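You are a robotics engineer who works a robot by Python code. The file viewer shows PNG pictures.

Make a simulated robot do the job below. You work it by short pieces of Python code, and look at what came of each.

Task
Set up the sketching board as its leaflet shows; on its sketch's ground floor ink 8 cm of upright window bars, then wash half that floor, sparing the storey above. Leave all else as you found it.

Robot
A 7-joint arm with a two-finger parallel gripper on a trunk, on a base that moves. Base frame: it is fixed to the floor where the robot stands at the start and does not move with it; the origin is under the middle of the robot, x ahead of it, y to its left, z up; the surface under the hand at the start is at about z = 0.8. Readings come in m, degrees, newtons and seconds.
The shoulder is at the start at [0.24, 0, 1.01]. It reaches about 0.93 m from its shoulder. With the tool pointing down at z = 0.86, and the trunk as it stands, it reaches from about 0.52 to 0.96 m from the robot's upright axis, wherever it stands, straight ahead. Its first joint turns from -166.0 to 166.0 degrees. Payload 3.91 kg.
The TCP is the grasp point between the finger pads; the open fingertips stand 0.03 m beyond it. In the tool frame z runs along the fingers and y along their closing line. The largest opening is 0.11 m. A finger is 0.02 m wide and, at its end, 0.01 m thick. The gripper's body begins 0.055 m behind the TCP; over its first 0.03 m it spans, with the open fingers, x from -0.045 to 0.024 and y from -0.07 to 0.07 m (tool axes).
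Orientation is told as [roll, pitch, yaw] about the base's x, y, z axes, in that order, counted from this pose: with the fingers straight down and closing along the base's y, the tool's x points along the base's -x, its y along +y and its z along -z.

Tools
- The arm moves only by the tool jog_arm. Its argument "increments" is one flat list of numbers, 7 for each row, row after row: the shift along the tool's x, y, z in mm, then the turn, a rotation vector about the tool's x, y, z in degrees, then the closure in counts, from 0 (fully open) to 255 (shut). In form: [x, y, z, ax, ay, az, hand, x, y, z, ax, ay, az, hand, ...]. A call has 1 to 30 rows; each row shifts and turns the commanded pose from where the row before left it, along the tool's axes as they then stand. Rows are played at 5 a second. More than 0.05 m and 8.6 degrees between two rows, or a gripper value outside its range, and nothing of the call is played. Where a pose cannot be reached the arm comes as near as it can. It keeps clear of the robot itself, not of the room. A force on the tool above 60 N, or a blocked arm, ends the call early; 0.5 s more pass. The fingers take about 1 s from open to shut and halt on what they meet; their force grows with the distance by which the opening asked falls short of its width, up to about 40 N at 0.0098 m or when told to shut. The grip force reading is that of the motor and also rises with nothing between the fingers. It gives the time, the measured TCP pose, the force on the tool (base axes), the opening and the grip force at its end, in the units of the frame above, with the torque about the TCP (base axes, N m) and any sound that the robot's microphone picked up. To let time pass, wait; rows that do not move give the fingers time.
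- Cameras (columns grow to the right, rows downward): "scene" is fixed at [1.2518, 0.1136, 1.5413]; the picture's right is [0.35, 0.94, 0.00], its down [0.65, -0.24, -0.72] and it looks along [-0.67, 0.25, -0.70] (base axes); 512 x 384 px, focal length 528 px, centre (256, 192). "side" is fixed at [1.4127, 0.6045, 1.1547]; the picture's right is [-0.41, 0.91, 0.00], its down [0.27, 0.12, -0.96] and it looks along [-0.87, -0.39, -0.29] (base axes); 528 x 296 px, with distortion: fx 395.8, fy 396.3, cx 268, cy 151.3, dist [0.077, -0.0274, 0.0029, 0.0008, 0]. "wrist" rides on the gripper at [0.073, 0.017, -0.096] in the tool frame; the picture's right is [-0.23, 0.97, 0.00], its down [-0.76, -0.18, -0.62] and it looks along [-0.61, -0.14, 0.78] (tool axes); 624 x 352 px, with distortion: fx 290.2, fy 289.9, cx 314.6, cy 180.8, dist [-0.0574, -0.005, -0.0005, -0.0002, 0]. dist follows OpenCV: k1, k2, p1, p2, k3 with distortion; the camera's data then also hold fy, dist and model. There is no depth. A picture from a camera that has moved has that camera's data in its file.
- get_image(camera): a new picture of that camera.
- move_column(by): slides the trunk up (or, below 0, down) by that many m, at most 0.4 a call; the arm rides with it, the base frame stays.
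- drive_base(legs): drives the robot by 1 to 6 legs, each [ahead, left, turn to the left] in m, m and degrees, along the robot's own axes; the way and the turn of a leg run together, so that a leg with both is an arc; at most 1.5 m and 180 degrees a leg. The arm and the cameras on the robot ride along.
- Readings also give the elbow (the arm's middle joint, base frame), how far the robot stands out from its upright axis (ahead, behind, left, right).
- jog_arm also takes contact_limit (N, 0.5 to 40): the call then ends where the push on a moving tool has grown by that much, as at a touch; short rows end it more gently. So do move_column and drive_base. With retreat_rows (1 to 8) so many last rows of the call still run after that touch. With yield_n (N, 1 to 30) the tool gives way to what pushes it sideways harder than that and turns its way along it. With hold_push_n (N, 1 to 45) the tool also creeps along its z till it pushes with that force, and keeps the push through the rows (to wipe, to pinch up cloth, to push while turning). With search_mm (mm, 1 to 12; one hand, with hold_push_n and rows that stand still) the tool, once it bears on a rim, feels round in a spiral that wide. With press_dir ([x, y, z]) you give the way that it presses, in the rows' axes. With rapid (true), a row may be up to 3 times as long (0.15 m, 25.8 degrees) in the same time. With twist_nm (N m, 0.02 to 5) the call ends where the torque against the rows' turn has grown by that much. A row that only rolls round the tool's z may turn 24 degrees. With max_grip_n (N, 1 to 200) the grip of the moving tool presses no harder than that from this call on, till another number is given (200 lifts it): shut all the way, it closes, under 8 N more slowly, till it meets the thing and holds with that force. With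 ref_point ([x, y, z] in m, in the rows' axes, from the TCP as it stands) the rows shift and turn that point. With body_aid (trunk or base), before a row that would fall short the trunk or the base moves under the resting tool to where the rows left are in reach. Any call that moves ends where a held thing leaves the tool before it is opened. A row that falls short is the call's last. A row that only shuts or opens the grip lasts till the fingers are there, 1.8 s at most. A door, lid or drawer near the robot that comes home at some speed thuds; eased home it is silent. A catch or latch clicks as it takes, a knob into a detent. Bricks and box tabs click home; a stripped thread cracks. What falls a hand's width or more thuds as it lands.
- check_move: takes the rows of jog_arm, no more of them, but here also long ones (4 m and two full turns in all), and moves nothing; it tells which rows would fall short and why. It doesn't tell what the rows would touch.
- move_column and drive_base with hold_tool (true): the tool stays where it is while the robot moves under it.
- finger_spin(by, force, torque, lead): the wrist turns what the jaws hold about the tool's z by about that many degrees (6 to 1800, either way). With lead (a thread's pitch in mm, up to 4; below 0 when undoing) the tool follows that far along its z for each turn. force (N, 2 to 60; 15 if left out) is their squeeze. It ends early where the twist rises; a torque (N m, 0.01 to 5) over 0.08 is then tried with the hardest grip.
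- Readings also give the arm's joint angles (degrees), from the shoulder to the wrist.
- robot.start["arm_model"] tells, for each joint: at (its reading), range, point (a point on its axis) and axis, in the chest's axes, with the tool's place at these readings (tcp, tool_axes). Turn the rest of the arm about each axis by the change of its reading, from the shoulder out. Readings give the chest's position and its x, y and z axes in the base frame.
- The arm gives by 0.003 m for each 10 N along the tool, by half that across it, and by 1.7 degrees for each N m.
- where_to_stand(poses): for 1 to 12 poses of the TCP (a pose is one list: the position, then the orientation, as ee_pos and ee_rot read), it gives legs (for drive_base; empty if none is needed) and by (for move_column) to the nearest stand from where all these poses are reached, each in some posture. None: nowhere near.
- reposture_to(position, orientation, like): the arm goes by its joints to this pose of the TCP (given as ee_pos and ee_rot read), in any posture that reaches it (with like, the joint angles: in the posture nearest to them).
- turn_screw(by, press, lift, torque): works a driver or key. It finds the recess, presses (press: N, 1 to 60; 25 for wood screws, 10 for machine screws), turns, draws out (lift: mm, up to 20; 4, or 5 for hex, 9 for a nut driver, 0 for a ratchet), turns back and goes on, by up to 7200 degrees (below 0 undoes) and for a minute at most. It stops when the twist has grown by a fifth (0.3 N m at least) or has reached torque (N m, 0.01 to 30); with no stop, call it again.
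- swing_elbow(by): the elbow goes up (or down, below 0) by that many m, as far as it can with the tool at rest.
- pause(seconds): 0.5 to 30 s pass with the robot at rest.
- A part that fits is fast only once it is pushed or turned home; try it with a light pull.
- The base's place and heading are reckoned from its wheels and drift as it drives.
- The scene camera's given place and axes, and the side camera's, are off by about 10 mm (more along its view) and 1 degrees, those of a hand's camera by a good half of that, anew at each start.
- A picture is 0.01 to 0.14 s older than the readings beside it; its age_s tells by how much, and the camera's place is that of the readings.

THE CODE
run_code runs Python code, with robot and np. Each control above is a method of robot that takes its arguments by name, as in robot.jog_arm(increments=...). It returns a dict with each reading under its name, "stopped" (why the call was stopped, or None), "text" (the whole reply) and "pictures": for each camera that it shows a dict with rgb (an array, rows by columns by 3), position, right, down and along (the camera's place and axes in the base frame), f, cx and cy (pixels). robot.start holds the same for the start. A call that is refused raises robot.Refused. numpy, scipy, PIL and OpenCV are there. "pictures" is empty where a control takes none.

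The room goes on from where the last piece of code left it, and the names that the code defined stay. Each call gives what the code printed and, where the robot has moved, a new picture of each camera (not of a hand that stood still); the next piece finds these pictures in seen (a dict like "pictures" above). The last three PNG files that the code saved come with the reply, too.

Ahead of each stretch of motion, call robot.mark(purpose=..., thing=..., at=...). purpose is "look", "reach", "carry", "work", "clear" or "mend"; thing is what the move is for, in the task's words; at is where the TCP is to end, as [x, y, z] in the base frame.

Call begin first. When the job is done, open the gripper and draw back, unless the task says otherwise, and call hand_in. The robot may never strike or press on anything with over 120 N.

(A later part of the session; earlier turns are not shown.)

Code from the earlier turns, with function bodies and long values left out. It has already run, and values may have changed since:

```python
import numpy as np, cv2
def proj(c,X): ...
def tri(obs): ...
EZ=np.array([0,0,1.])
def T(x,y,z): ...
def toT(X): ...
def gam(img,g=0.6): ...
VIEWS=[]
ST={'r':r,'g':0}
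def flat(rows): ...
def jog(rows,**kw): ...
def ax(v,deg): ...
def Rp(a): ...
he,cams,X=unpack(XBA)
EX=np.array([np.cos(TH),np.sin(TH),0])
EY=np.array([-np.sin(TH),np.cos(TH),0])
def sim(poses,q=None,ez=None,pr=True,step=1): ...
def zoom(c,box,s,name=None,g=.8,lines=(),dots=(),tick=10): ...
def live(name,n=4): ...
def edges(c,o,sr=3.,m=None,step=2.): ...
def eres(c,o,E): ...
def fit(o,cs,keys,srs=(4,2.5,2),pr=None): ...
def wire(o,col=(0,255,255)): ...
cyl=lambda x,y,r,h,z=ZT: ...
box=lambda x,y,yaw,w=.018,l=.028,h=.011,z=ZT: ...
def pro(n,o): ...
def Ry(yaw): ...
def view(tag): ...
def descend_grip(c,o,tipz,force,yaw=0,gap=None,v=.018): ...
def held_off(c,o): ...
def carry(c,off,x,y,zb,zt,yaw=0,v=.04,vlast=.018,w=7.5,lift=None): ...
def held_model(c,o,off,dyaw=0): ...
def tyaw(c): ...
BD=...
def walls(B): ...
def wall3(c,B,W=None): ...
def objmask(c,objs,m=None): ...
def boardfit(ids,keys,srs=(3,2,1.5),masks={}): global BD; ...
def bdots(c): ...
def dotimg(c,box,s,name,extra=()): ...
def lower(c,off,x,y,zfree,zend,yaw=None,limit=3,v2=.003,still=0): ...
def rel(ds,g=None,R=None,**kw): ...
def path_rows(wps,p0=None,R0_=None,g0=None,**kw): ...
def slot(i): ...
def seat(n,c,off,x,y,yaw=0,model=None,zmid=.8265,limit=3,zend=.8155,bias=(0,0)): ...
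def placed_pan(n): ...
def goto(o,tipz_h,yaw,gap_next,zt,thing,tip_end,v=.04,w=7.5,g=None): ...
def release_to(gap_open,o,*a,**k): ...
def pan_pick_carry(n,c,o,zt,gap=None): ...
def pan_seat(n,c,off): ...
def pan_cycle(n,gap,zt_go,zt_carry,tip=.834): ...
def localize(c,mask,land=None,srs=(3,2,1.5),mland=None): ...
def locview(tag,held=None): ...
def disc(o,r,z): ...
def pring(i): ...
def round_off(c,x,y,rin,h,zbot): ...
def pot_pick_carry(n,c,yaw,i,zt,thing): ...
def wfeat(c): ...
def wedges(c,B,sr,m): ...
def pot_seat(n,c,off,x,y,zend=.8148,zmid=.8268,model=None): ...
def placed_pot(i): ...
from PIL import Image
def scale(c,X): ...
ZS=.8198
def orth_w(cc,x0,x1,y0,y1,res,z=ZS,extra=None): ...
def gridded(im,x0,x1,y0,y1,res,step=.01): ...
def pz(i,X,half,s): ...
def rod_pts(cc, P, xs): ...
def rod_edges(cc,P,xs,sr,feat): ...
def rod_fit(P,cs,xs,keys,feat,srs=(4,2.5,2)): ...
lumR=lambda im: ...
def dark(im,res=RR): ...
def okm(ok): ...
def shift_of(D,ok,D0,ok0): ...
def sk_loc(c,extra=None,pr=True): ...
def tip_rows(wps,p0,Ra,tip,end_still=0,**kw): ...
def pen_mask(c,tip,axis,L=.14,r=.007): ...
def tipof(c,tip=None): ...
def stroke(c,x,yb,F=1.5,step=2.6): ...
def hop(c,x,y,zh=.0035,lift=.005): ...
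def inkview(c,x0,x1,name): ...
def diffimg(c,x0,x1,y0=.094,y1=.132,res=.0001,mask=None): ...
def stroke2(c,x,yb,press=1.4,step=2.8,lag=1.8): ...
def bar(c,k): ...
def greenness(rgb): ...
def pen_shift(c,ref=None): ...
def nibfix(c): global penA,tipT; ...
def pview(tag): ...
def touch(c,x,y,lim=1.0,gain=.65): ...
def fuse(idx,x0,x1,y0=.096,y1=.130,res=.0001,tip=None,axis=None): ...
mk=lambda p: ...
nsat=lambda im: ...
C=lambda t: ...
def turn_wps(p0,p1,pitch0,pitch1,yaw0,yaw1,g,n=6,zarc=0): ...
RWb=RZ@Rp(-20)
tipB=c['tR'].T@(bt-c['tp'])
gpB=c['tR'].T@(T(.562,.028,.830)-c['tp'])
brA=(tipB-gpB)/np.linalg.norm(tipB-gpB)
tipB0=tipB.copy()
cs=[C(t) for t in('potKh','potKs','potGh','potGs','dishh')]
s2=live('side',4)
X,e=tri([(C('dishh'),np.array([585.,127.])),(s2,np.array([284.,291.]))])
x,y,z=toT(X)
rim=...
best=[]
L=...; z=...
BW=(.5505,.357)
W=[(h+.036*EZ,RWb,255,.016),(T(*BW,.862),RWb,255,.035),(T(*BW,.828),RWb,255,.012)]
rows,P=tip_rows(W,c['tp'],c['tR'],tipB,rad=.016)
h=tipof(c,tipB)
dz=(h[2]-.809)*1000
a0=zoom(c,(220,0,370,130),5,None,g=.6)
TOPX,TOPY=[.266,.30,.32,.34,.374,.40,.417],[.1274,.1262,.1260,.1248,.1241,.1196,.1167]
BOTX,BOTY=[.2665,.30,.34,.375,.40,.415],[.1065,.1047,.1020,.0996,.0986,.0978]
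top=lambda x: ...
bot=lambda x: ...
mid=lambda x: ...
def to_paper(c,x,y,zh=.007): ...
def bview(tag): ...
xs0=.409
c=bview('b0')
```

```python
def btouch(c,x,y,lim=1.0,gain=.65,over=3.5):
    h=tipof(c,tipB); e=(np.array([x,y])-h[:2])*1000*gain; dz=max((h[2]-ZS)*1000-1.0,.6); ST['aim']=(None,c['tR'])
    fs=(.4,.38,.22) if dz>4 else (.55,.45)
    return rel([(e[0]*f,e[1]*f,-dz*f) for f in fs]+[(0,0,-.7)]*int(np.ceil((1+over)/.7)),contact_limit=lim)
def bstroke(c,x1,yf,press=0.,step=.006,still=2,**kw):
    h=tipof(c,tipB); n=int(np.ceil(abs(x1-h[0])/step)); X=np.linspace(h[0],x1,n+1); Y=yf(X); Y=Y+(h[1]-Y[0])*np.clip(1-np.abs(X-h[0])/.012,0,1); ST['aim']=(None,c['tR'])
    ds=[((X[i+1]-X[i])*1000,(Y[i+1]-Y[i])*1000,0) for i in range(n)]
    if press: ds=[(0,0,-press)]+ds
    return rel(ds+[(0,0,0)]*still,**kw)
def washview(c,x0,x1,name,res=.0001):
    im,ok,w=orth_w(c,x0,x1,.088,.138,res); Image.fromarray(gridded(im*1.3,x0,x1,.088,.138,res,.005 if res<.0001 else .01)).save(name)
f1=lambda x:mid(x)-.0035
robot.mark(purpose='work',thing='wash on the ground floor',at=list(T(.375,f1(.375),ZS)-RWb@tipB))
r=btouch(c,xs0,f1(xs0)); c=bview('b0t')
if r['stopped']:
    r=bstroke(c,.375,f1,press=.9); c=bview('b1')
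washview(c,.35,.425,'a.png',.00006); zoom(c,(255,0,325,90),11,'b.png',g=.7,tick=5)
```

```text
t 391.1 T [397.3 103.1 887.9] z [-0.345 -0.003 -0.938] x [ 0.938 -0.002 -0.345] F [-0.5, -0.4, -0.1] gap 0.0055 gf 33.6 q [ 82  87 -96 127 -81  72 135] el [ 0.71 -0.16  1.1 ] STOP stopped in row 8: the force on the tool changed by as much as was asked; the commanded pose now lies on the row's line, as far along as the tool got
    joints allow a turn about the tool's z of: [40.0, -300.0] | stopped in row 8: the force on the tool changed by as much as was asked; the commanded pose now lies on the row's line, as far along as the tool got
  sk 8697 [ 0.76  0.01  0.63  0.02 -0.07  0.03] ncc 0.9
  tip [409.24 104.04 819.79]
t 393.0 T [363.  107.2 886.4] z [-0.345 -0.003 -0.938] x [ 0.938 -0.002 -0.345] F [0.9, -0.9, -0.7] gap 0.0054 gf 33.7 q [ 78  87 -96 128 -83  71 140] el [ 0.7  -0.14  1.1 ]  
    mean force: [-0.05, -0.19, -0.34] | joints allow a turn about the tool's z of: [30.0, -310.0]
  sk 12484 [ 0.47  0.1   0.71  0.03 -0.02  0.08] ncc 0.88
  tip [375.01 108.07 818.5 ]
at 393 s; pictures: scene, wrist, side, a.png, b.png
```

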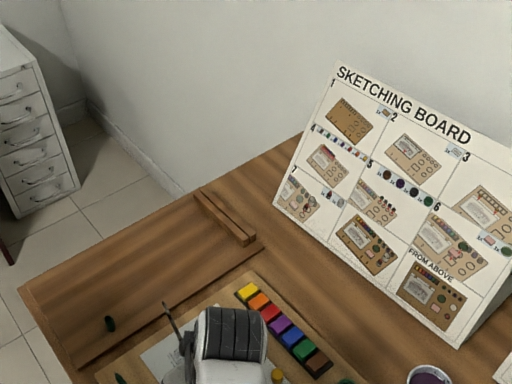

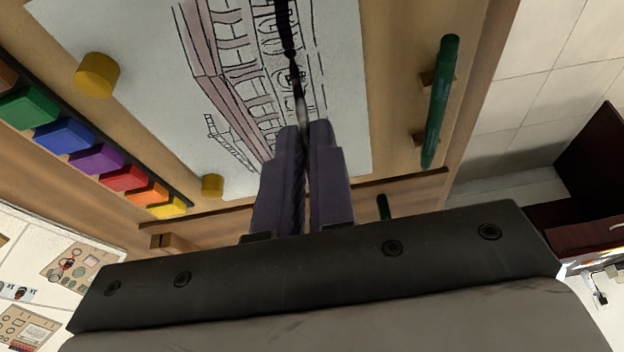

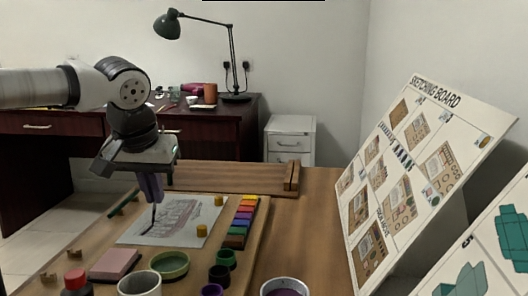

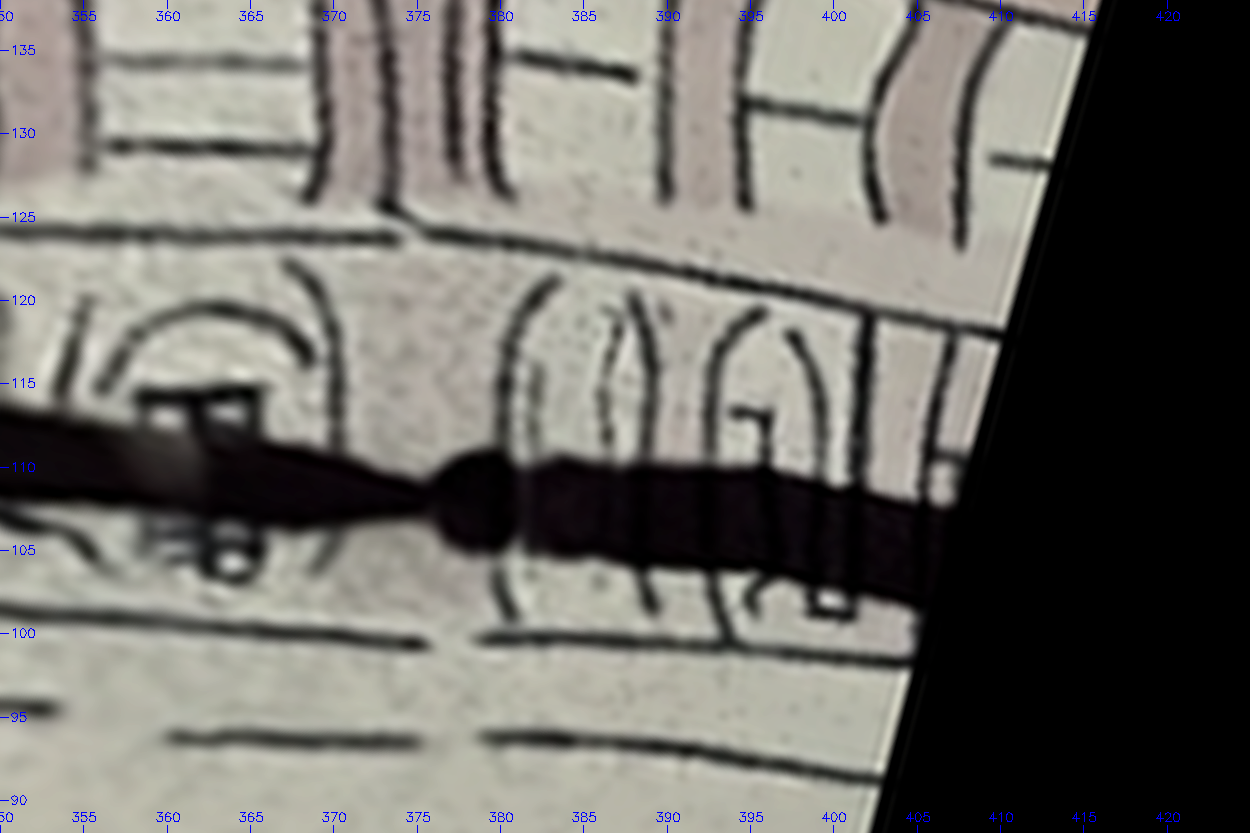

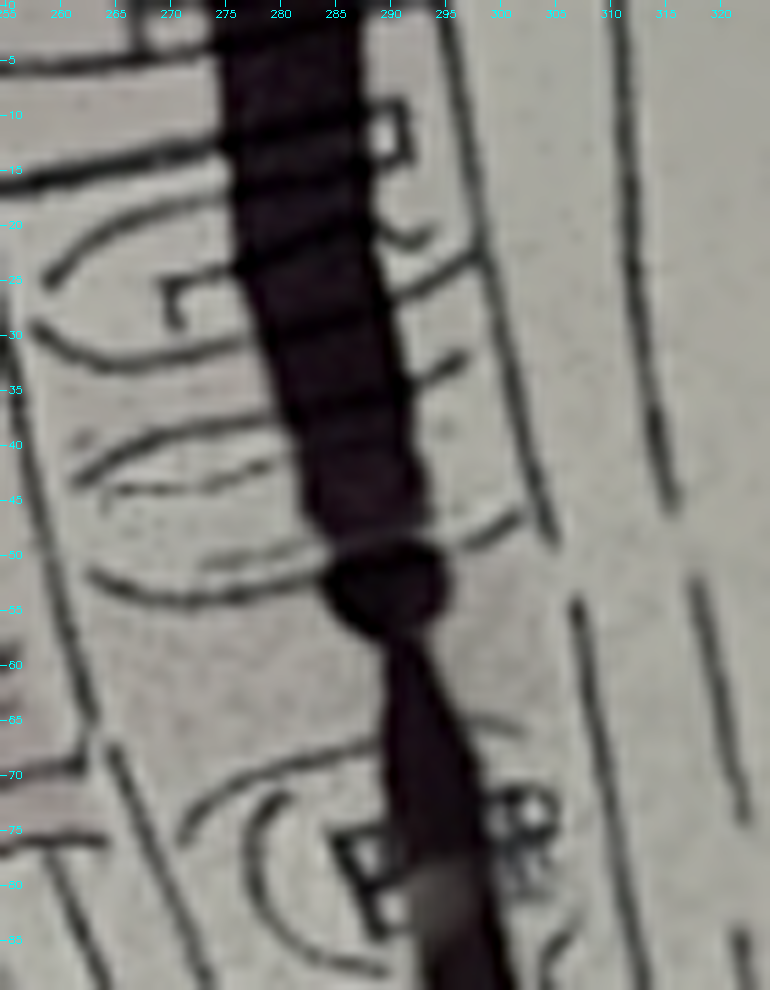

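```python
ix={v['tag']:i for i,v in enumerate(VIEWS)}
Image.fromarray(np.hstack([zoom(C(t),(280,50,314,125),11,None,g=.5,tick=5,dots=[(C(t)['tp']+C(t)['tR']@tipB,(255,0,0))]) for t in('bowl0','b0','b0t','b1')])).save('a.png')
s2=live('side',6); gpw=c['tp']+c['tR']@gpB; tw=c['tp']+c['tR']@tipB
zoom(s2,(120,150,190,245),10,'b.png',g=.8,dots=[(tw,(255,0,0)),(gpw,(0,255,0))])
s=live('scene',6); endw=gpw-(c['tR']@brA)*.137
zoom(s,(140,285,220,384),10,'c.png',g=.8,dots=[(endw,(255,0,0)),(gpw-(c['tR']@brA)*.09,(255,0,0))])
for a in (0,1,2,3,4):
    t=gpB+ax(np.array([0,1.,0]),a)@(tipB0-gpB); b=gpB+ax(np.array([0,1.,0]),a)@(tipB0-brA*.0136-gpB); e=gpB+ax(np.array([0,1.,0]),a)@(-brA*.137)
    print(a,np.round(proj(c,c['tp']+c['tR']@t)[0],1),np.round(proj(c,c['tp']+c['tR']@b)[0],1),np.round(toT(c['tp']+c['tR']@t)*1000,1),np.round(proj(s,c['tp']+c['tR']@e)[0],1))
```

```text
0 [291.2  57.3] [295.6  80.5] [375.  108.1 818.5] [163.6 304. ]
1 [290.8  56.5] [295.4  80. ] [375.8 108.1 818.9] [162.8 303.3]
2 [290.5  55.8] [295.1  79.5] [376.5 108.1 819.3] [162.  302.7]
3 [290.1  55. ] [294.9  79.1] [377.3 108.1 819.7] [161.2 302.1]
4 [289.8  54.3] [294.7  78.7] [378.1 108.1 820.1] [160.5 301.5]
at 393 s; pictures: a.png, b.png, c.png
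```

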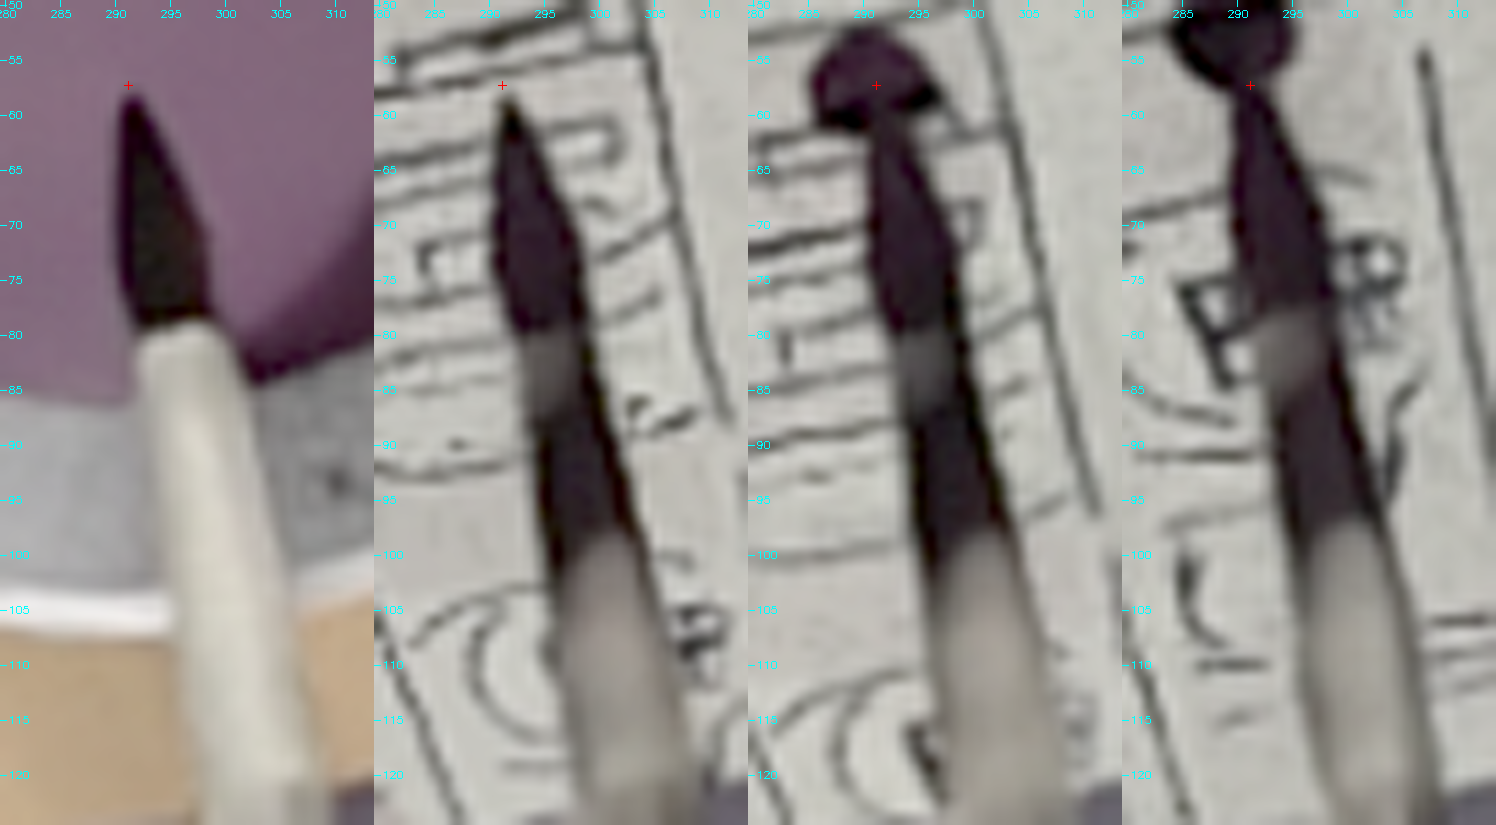

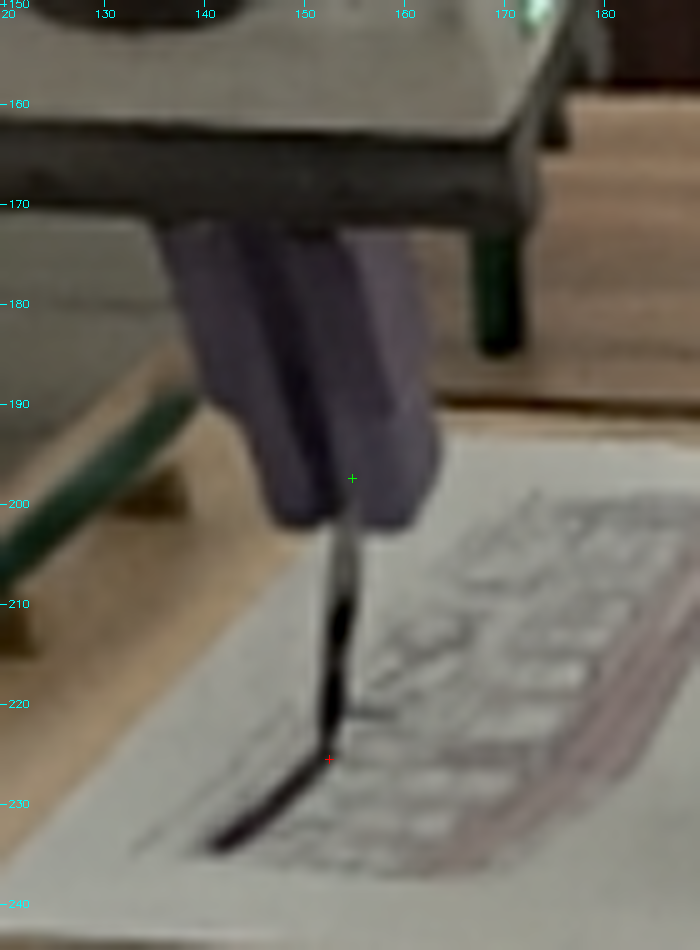

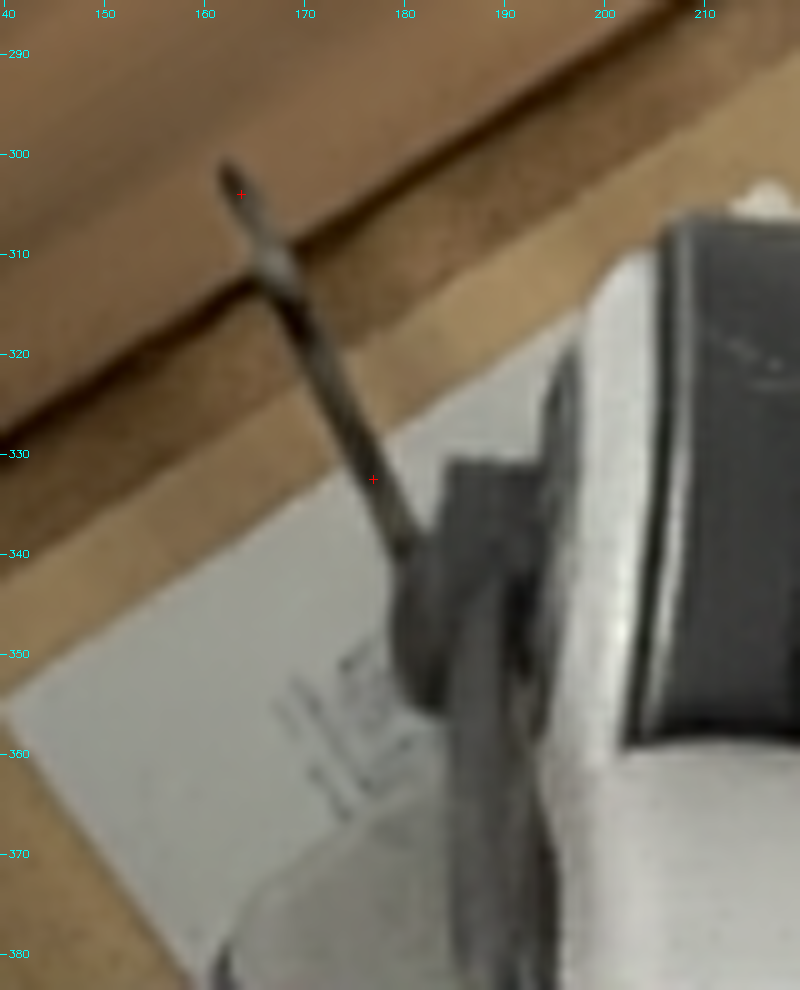

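```python
def setB(a,b=0.):
    global tipB,brA
    tipB=gpB+ax(np.array([0,1.,0]),a)@(tipB0-gpB)+np.array([0,b*.001,0]); brA=(tipB-gpB)/np.linalg.norm(tipB-gpB)
setB(4.); print(np.degrees(np.arctan2(brA[0],brA[2])))
RWs=ax(EZ,-90)@Rp(-36); print(np.round(np.array([EX,EY,EZ])@RWs,2), np.round(np.array([EX,EY,EZ])@RWs@brA,2))
g1=lambda x:bot(x)+.0040; g2=lambda x:bot(x)+.0094; g3=lambda x:np.minimum(bot(x)+.0148,top(x)-.0058)
h=c['tp']+c['tR']@tipB
W=[(h+.012*EZ,c['tR'],255,.006),(T(.408,g1(.41),ZS+.016),RWs,255,.03),(T(.410,g1(.41),ZS+.007),RWs,255,.006)]
rows,P=tip_rows(W,c['tp'],c['tR'],tipB,rad=.008,w=8.); print(len(rows),np.abs(rows[:,:3]).max()); print(robot.check_move(increments=flat(rows))['text'][:300])
q=sim(P,step=3); q=sim([(T(x,.108,ZS)-RWs@tipB,RWs) for x in(.41,.38,.35,.32,.29)],q=q)
for p,R in P[::3]: print('cam box',np.round(toT(p+R@np.array([.082,.019,-.107]))*1000),'handle end',np.round(toT(p+R@(gpB-brA*.137))*1000))
xx=np.arange(.266,.415,.0002); print('floor area',(top(xx)-bot(xx)).sum()*.0002*1e6)
```

```text
49.61024648186353
[[-0.    1.    0.  ]
 [ 0.81  0.   -0.59]
 [-0.59 -0.   -0.81]] [-0.01  0.24 -0.97]
16 5.273812031930133
every row is in reach
0 [ 78  88 -95 128 -82  71 140] 0.0 el [ 0.7  -0.14  1.1 ] wr [0.43 0.11 1.08]
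3 [ 77  87 -94 124 -76  77 126] 0.0 el [ 0.7  -0.13  1.1 ] wr [0.44 0.13 1.09]
6 [ 73  85 -93 116 -69  88 101] 0.0 el [ 0.69 -0.11  1.09] wr [0.45 0.17 1.08]
9 [ 67  85 -93 110 -66  99  79] 0.0 el [ 0.67 -0.08  1.09] wr [0.44 0.2  1.08]
12 [ 62  85 -94 105 -67 109  58] 0.0 el [ 0.65 -0.05  1.09] wr [0.42 0.22 1.07]
15 [ 61  84 -95 104 -69 111  51] 0.0 el [ 0.65 -0.05  1.08] wr [0.41 0.23 1.06]
0 [ 60  84 -95 103 -70 111  50] 0.0 el [ 0.64 -0.04  1.08] wr [0.41 0.23 1.05]
1 [ 57  84 -95 103 -69 110  54] 0.0 el [ 0.63 -0.03  1.08] wr [0.38 0.23 1.05]
2 [ 54  83 -95 103 -68 108  57] 0.0 el [ 0.62 -0.01  1.08] wr [0.35 0.23 1.05]
3 [ 50  83 -94 103 -67 107  60] 0.0 el [0.6  0.   1.07] wr [0.32 0.23 1.05]
4 [ 46  82 -94 102 -67 106  63] 0.0 el [0.58 0.02 1.07] wr [0.29 0.23 1.05]
cam box [477.  89. 962.] handle end [287. 106. 986.]
cam box [487. 113. 969.] handle end [297.  91. 998.]
cam box [490. 162. 962.] handle end [ 326.   68. 1005.]
cam box [472. 203. 953.] handle end [ 362.   56. 1011.]
cam box [440. 231. 945.] handle end [ 400.   56. 1016.]
cam box [430. 235. 933.] handle end [ 413.   58. 1008.]
floor area 3312.224974539119
at 393 s; pictures: scene, wrist, side
```

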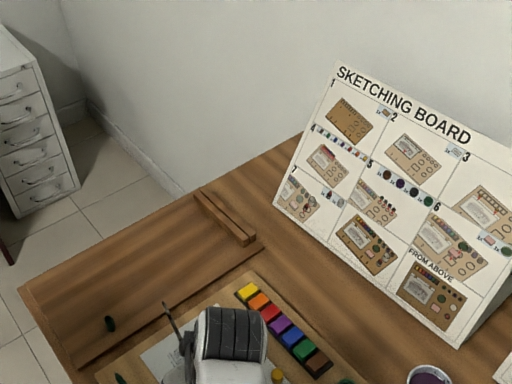

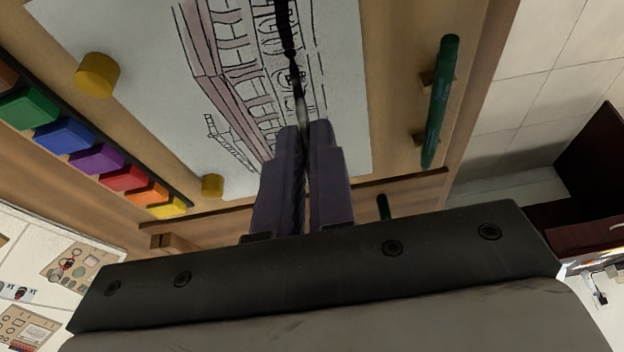

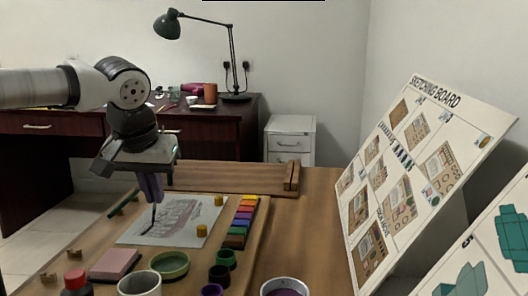

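```python
robot.mark(purpose='mend',thing='brush',at=list(T(.379,g2(.379),ZS+.006)-RWs@tipB))
W=[(h+.011*EZ,c['tR'],255,.006),(T(.379,g2(.379),ZS+.013),RWs,255,.03),(T(.379,g2(.379),ZS+.0065),RWs,255,.005)]
rows,P=tip_rows(W,c['tp'],c['tR'],tipB,rad=.006,w=8.); r=jog(rows)
def washmask(c):
    g=cv2.GaussianBlur(c['rgb'].astype(np.float32),(0,0),.8).max(2); m=(g<60).astype(np.uint8); m=cv2.morphologyEx(m,cv2.MORPH_OPEN,np.ones((5,5),np.uint8)); return cv2.dilate(m,np.ones((3,3),np.uint8))
def bview(tag):
    c=view(tag); c=sk_loc(c,pen_mask(c,tipB,brA,L=.18,r=.0045)|washmask(c)); cams[len(VIEWS)-1]=c; print('  tip',np.round(tipof(c,tipB)*1000,2)); return c
c=bview('b2')
Image.fromarray(gam(c['rgb'],.8)).resize((1560,880),Image.LANCZOS).save('a.png'); zoom(c,(265,35,325,95),14,'b.png',g=.5,tick=5,dots=[(c['tp']+c['tR']@tipB,(255,0,0))])
washview(c,.30,.425,'c.png')
```

```text
t 396.6 T [379.7 113.2 894.4] z [ 0.001 -0.584 -0.812] x [ 0.004  0.812 -0.584] F [0.4, 0.2, 0.7] gap 0.0054 gf 33.3 q [  55   97 -104  104  -60   98   49] el [ 0.62 -0.02  1.15]  
    joints allow a turn about the tool's z of: [140.0, -220.0]
  sk 15070 [ 0.48  0.1   0.86  0.07 -0.07  0.03] ncc 0.95
  tip [379.22 109.87 826.67]
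at 397 s; pictures: scene, wrist, side, a.png, b.png, c.png
```

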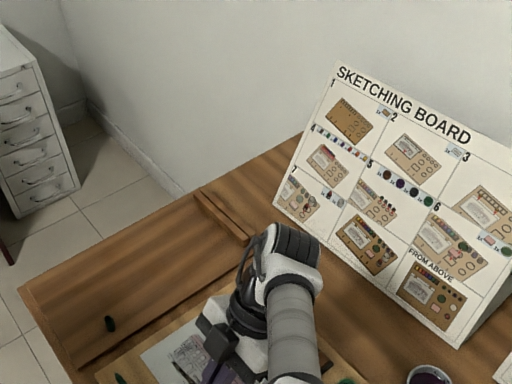

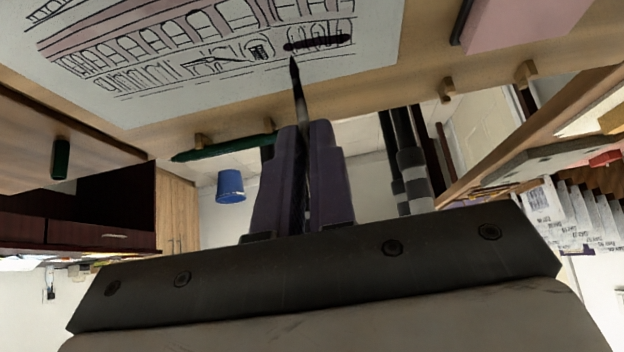

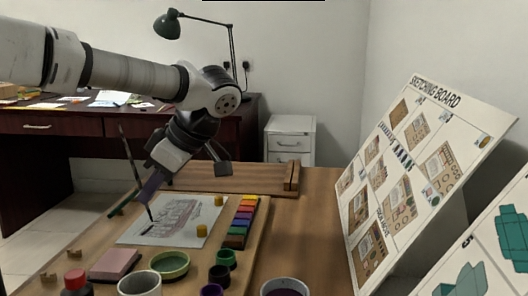

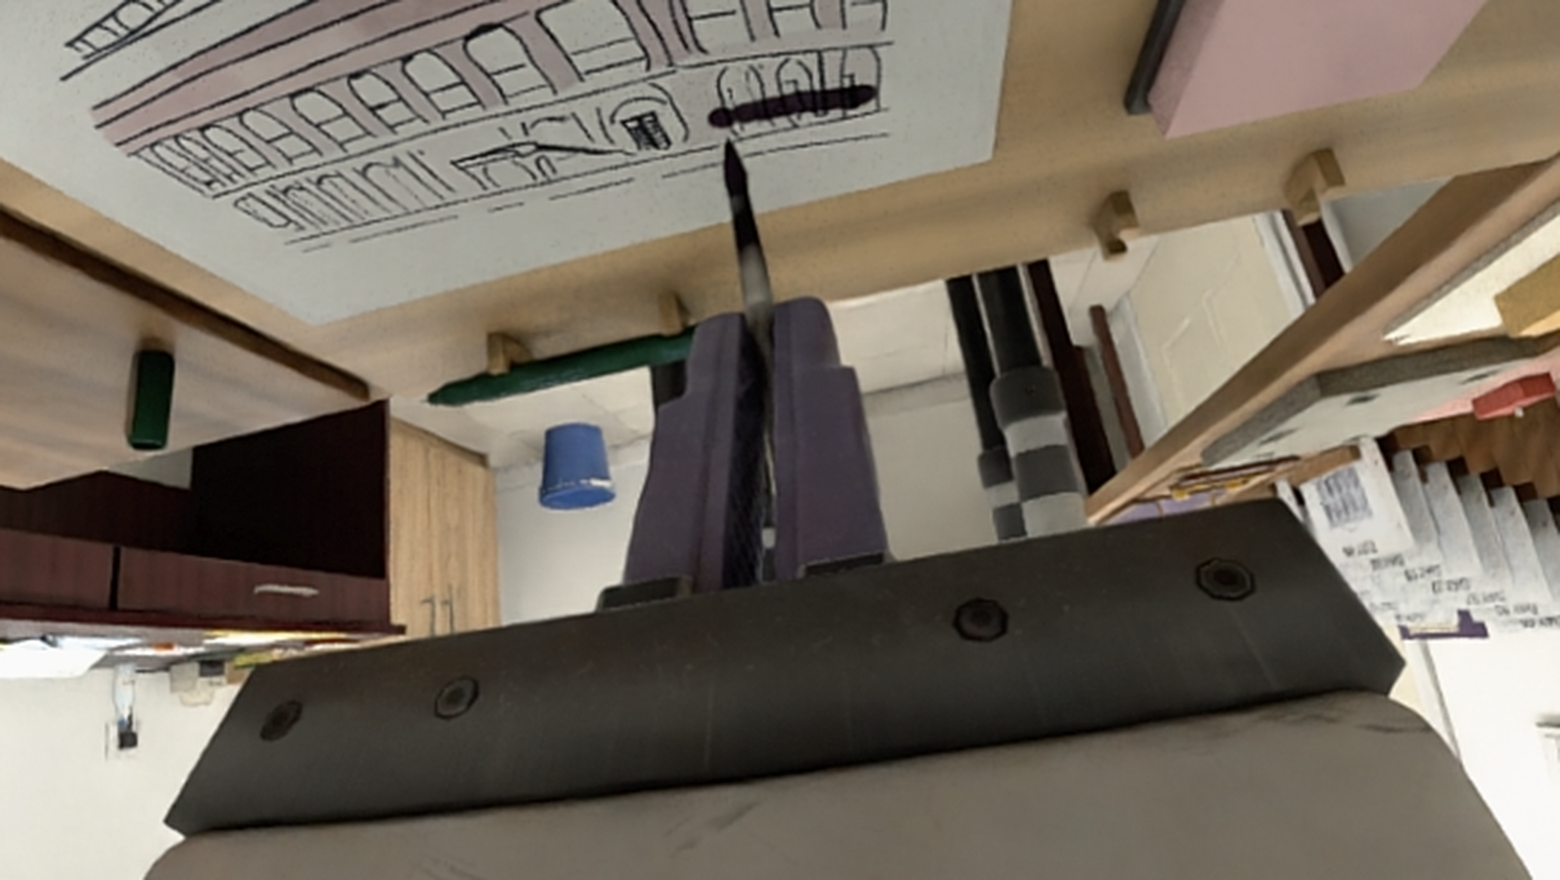

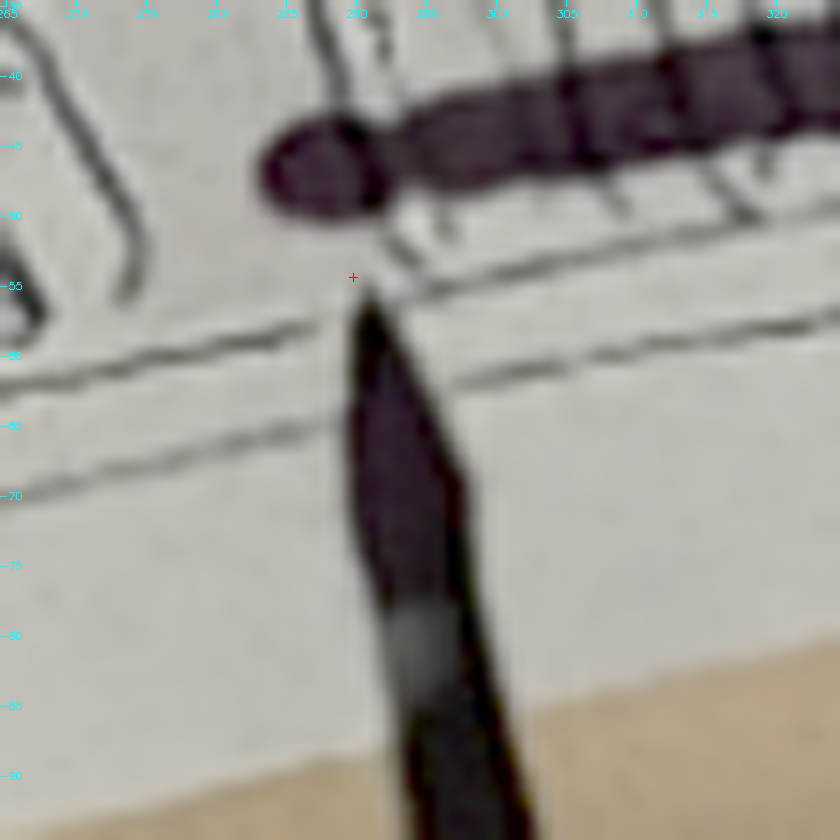

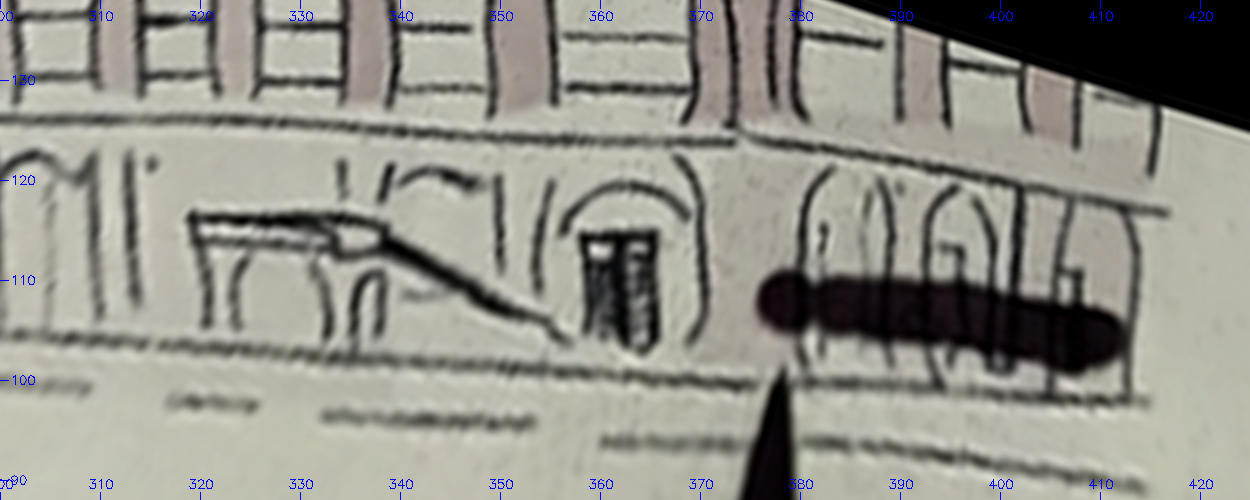

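```python
setB(4.,.4)
robot.mark(purpose='work',thing='wash on the ground floor',at=list(T(.311,g2(.311),ZS)-RWs@tipB))
r=btouch(c,.379,g2(.379)); c=bview('b2t')
if r['stopped']:
    r=bstroke(c,.3105,g2,press=1.2); c=bview('b3')
washview(c,.28,.425,'a.png'); zoom(c,(265,35,325,95),14,'b.png',g=.5,tick=5,dots=[(c['tp']+c['tR']@tipB,(255,0,0))])
```

```text
t 398.2 T [379.  112.1 888.6] z [-0.001 -0.584 -0.812] x [ 0.006  0.812 -0.584] F [0.6, 0.9, 0.2] gap 0.0054 gf 32.6 q [  55   96 -105  104  -60   98   49] el [ 0.62 -0.02  1.15] STOP stopped in row 6: the force on the tool changed by as much as was asked; the commanded pose now lies on the row's line, as far along as the tool got
    joints allow a turn about the tool's z of: [140.0, -220.0] | stopped in row 6: the force on the tool changed by as much as was asked; the commanded pose now lies on the row's line, as far along as the tool got
  sk 16200 [ 1.04  0.36  0.65  0.06 -0.08  0.08] ncc 0.94
  tip [379.58 108.25 819.91]
t 401.3 T [307.9 118.4 888. ] z [ 0.001 -0.584 -0.812] x [ 0.004  0.812 -0.584] F [0.0, -0.4, 0.4] gap 0.0054 gf 34.2 q [  46   95 -104  102  -58   96   55] el [0.59 0.02 1.14]  
    mean force: [-0.17, 0.16, -0.13] | joints allow a turn about the tool's z of: [140.0, -230.0]
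  sk 9839 [ 1.35  0.1  -0.15 -0.01 -0.05  0.04] ncc 0.96
  tip [309.59 114.23 819.71]
at 401 s; pictures: scene, wrist, side, a.png, b.png
```

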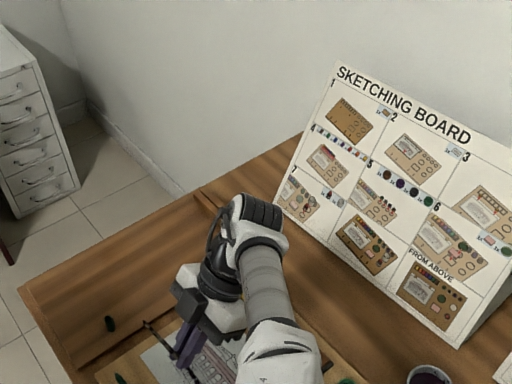

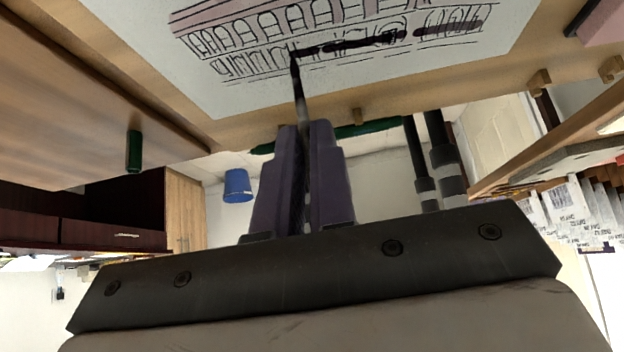

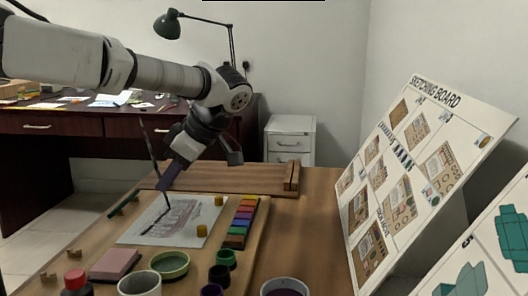

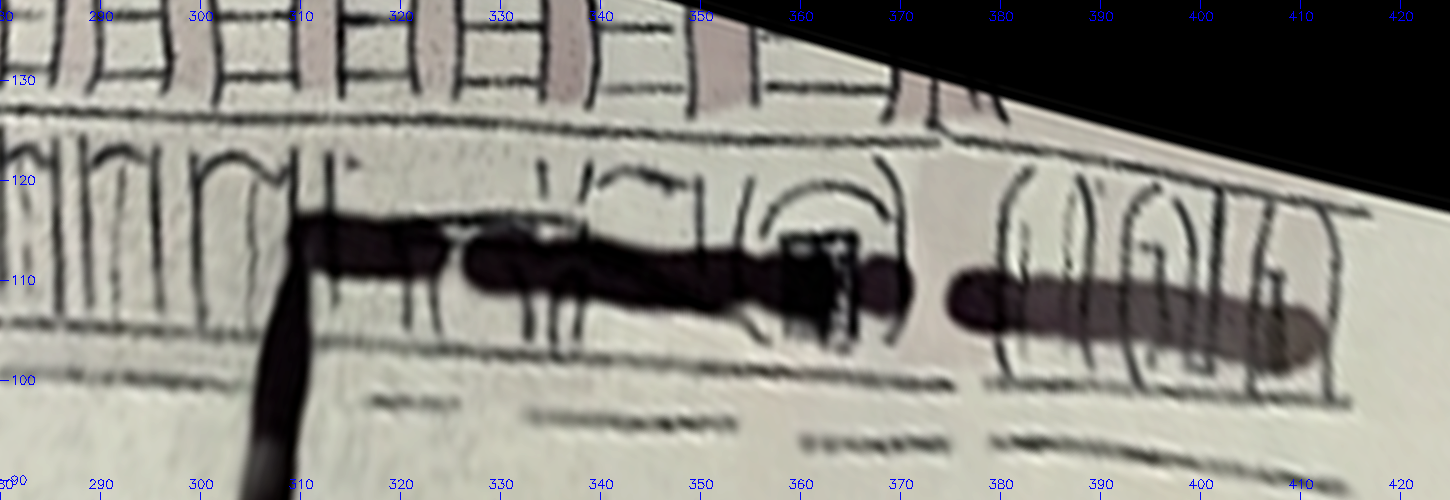

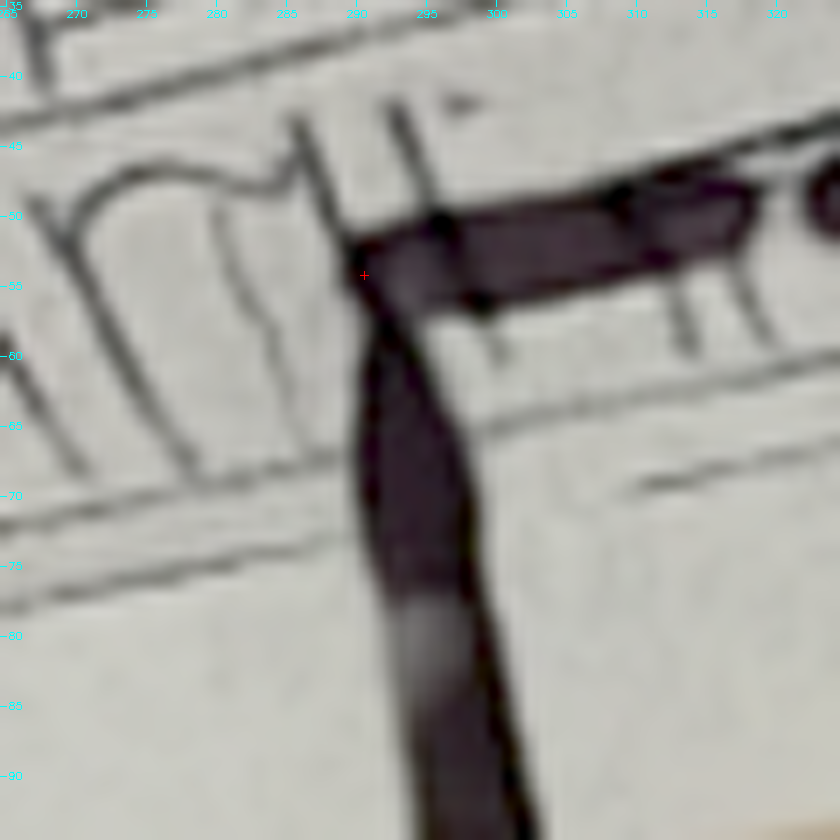

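```python
def bhop(c,x,y,zh=.0035,lift=.0045):
    h=c['tp']+c['tR']@tipB; t=T(x,y,ZS+zh); d=np.linalg.norm((t-h)[:2]); up=lift+min(.006,d*.08)
    W=[(h+up*EZ,c['tR'],255,.004),(t,RWs,255,.006)] if d<.012 else [(h+up*EZ,c['tR'],255,.004),(T(x,y,ZS+up),RWs,255,.02),(t,RWs,255,.004)]
    rows,P=tip_rows(W,c['tp'],c['tR'],tipB,rad=.003); return jog(rows)
def btouch(c,x,y,lim=1.0,gain=.65,over=3.,pre=.9):
    h=tipof(c,tipB); e=(np.array([x,y])-h[:2])*1000*gain; dz=max((h[2]-ZS)*1000-1.0,.6); ST['aim']=(None,c['tR'])
    fs=(.4,.38,.22) if dz>4 else (.55,.45)
    return rel([(e[0]*f,e[1]*f,-dz*f) for f in fs]+[(0,0,-.7)]*int(np.ceil((1+over)/.7))+[(0,0,-pre)],contact_limit=lim,retreat_rows=1)
def pstroke(c,x0,x1,yf,F=2.0,step=.004):
    robot.mark(purpose='work',thing='wash on the ground floor',at=list(T(x1,yf(x1),ZS)-RWs@tipB))
    bhop(c,x0,yf(x0)); c=bview('h'); r=btouch(c,x0,yf(x0)); c=bview('t'); 
    if abs(tipof(c,tipB)[2]-ZS)>.0015: print('odd height'); return c
    r=bstroke(c,x1,yf,step=step,still=0,hold_push_n=F,press_dir=[float(v) for v in c['tR'].T@-EZ]); return bview('e')
g1=lambda x:bot(x)+.0042
c=pstroke(c,.312,.410,g1)
washview(c,.28,.425,'a.png'); zoom(c,(265,35,325,95),14,'b.png',g=.5,tick=5,dots=[(c['tp']+c['tR']@tipB,(255,0,0))])
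```

```text
t 402.4 T [312.  111.  890.6] z [-0.005 -0.588 -0.809] x [ 0.003  0.809 -0.588] F [-0.4, 0.5, 0.1] gap 0.0054 gf 34.4 q [  47   95 -104  103  -58   96   56] el [0.59 0.01 1.14]  
    joints allow a turn about the tool's z of: [140.0, -230.0]
  sk 7628 [ 1.57 -0.04  0.46  0.06 -0.05  0.08] ncc 0.96
  tip [312.81 106.98 822.38]
t 404.5 T [311.1 113.2 888.4] z [-0.002 -0.589 -0.808] x [-0.004  0.808 -0.589] F [-0.2, -0.9, -0.7] gap 0.0054 gf 34.1 q [  47   95 -104  103  -58   96   55] el [0.59 0.02 1.14]  
    joints allow a turn about the tool's z of: [140.0, -230.0] | a touch in row 7; it went on from row 9
  sk 8744 [ 1.24 -0.5   0.36  0.02 -0.09  0.07] ncc 0.96
  tip [311.62 107.96 819.69]
t 410.0 T [408.1 104.9 887.9] z [-0.002 -0.589 -0.808] x [-0.004  0.808 -0.589] F [-0.7, -0.9, -0.2] gap 0.0055 gf 32.9 q [  58   97 -106  104  -61   99   45] el [ 0.63 -0.03  1.15]  
    joints allow a turn about the tool's z of: [140.0, -220.0]
  sk 13785 [-0.22  0.29  0.62  0.04 -0.13  0.01] ncc 0.93
  tip [407.55 101.98 819.56]
at 410 s; pictures: scene, wrist, side, a.png, b.png
```

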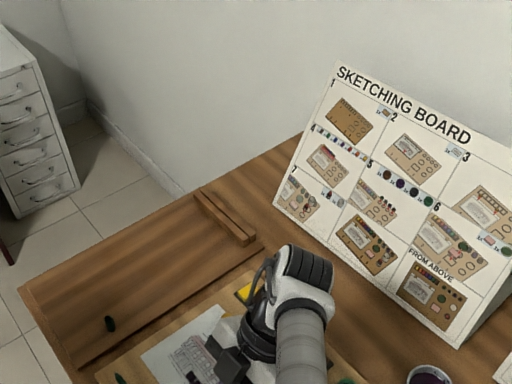

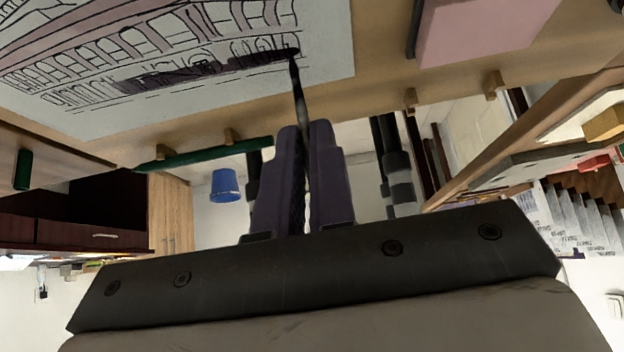

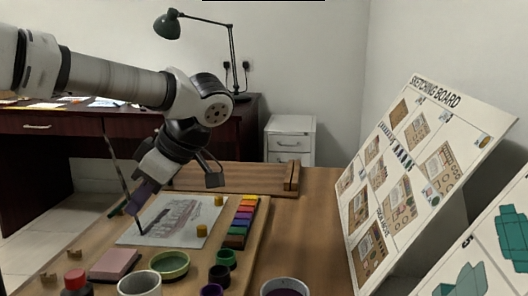

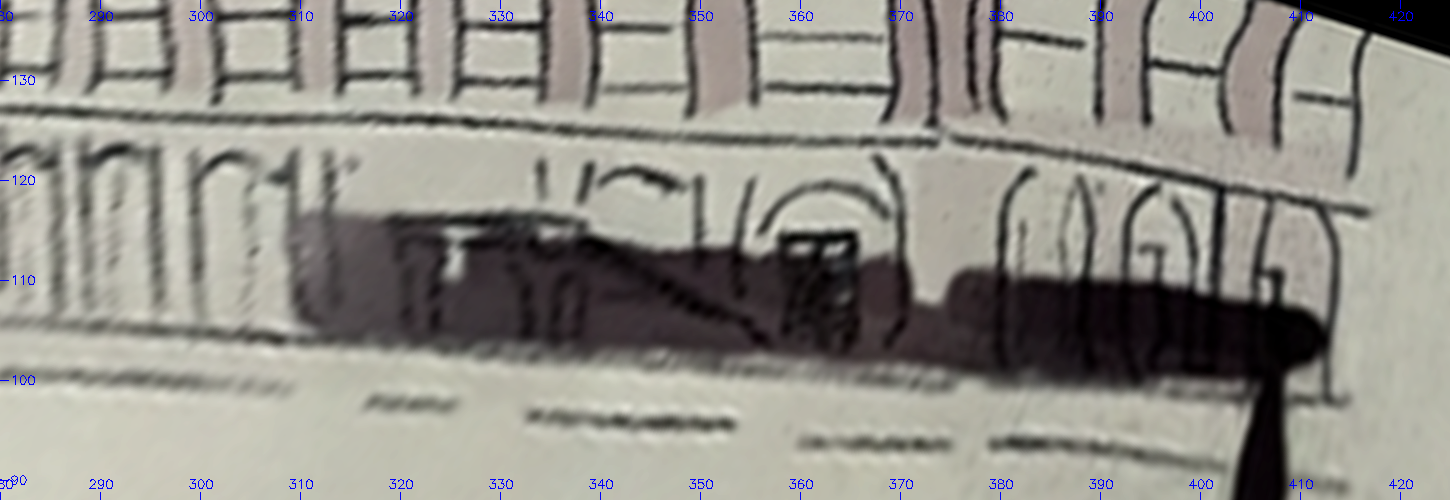

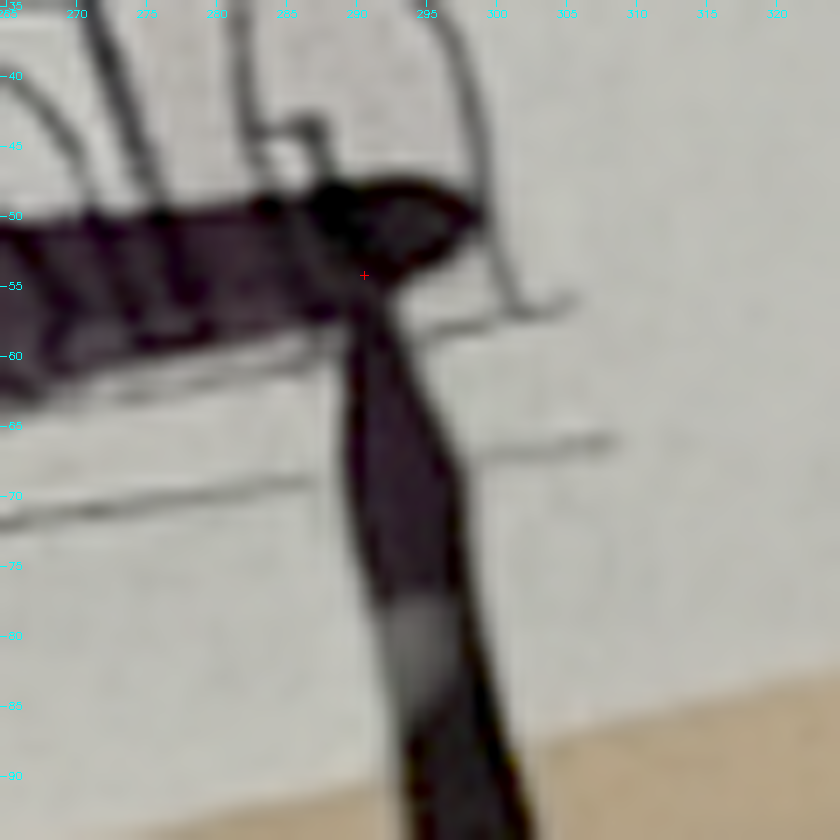

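```python
g3=lambda x:np.interp(x,[.305,.311,.325,.335,.350,.365,.373,.380,.390,.400,.410],[.1188,.1186,.1172,.1165,.1153,.1141,.1126,.1130,.1123,.1110,.1096])
c=pstroke(c,.4095,.310,g3)
washview(c,.28,.425,'a.png'); zoom(c,(265,35,325,95),14,'b.png',g=.5,tick=5,dots=[(c['tp']+c['tR']@tipB,(255,0,0))])
```

```text
t 411.1 T [411.  112.9 891.9] z [-0.002 -0.589 -0.808] x [-0.004  0.808 -0.589] F [-0.1, 0.2, -0.9] gap 0.0057 gf 34.0 q [  58   97 -105  103  -60  100   44] el [ 0.63 -0.03  1.16]  
    joints allow a turn about the tool's z of: [140.0, -220.0]
  sk 15143 [-0.64  0.58  0.54  0.11 -0.13 -0.02] ncc 0.93
  tip [409.32 109.27 823.67]
t 413.0 T [411.  114.5 887.7] z [-0.002 -0.589 -0.808] x [-0.004  0.808 -0.589] F [-0.2, 0.5, -0.3] gap 0.0057 gf 33.8 q [  58   97 -106  102  -61   99   44] el [ 0.63 -0.03  1.15]  
    joints allow a turn about the tool's z of: [150.0, -220.0] | a touch in row 5; it went on from row 9
  sk 16093 [-0.36  0.02  0.09  0.06 -0.12  0.05] ncc 0.92
  tip [409.22 110.7  819.53]
t 418.5 T [310.2 122.8 888. ] z [ 0.001 -0.589 -0.808] x [ 0.006  0.808 -0.589] F [1.6, 1.3, 3.1] gap 0.0057 gf 33.8 q [  46   96 -104  100  -58   96   54] el [0.58 0.02 1.14]  
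    joints allow a turn about the tool's z of: [140.0, -230.0]
  sk 10075 [ 1.2  -0.44  0.46  0.03 -0.01  0.4 ] ncc 0.95
  tip [312.08 118.16 819.24]
at 419 s; pictures: scene, wrist, side, a.png, b.png
```

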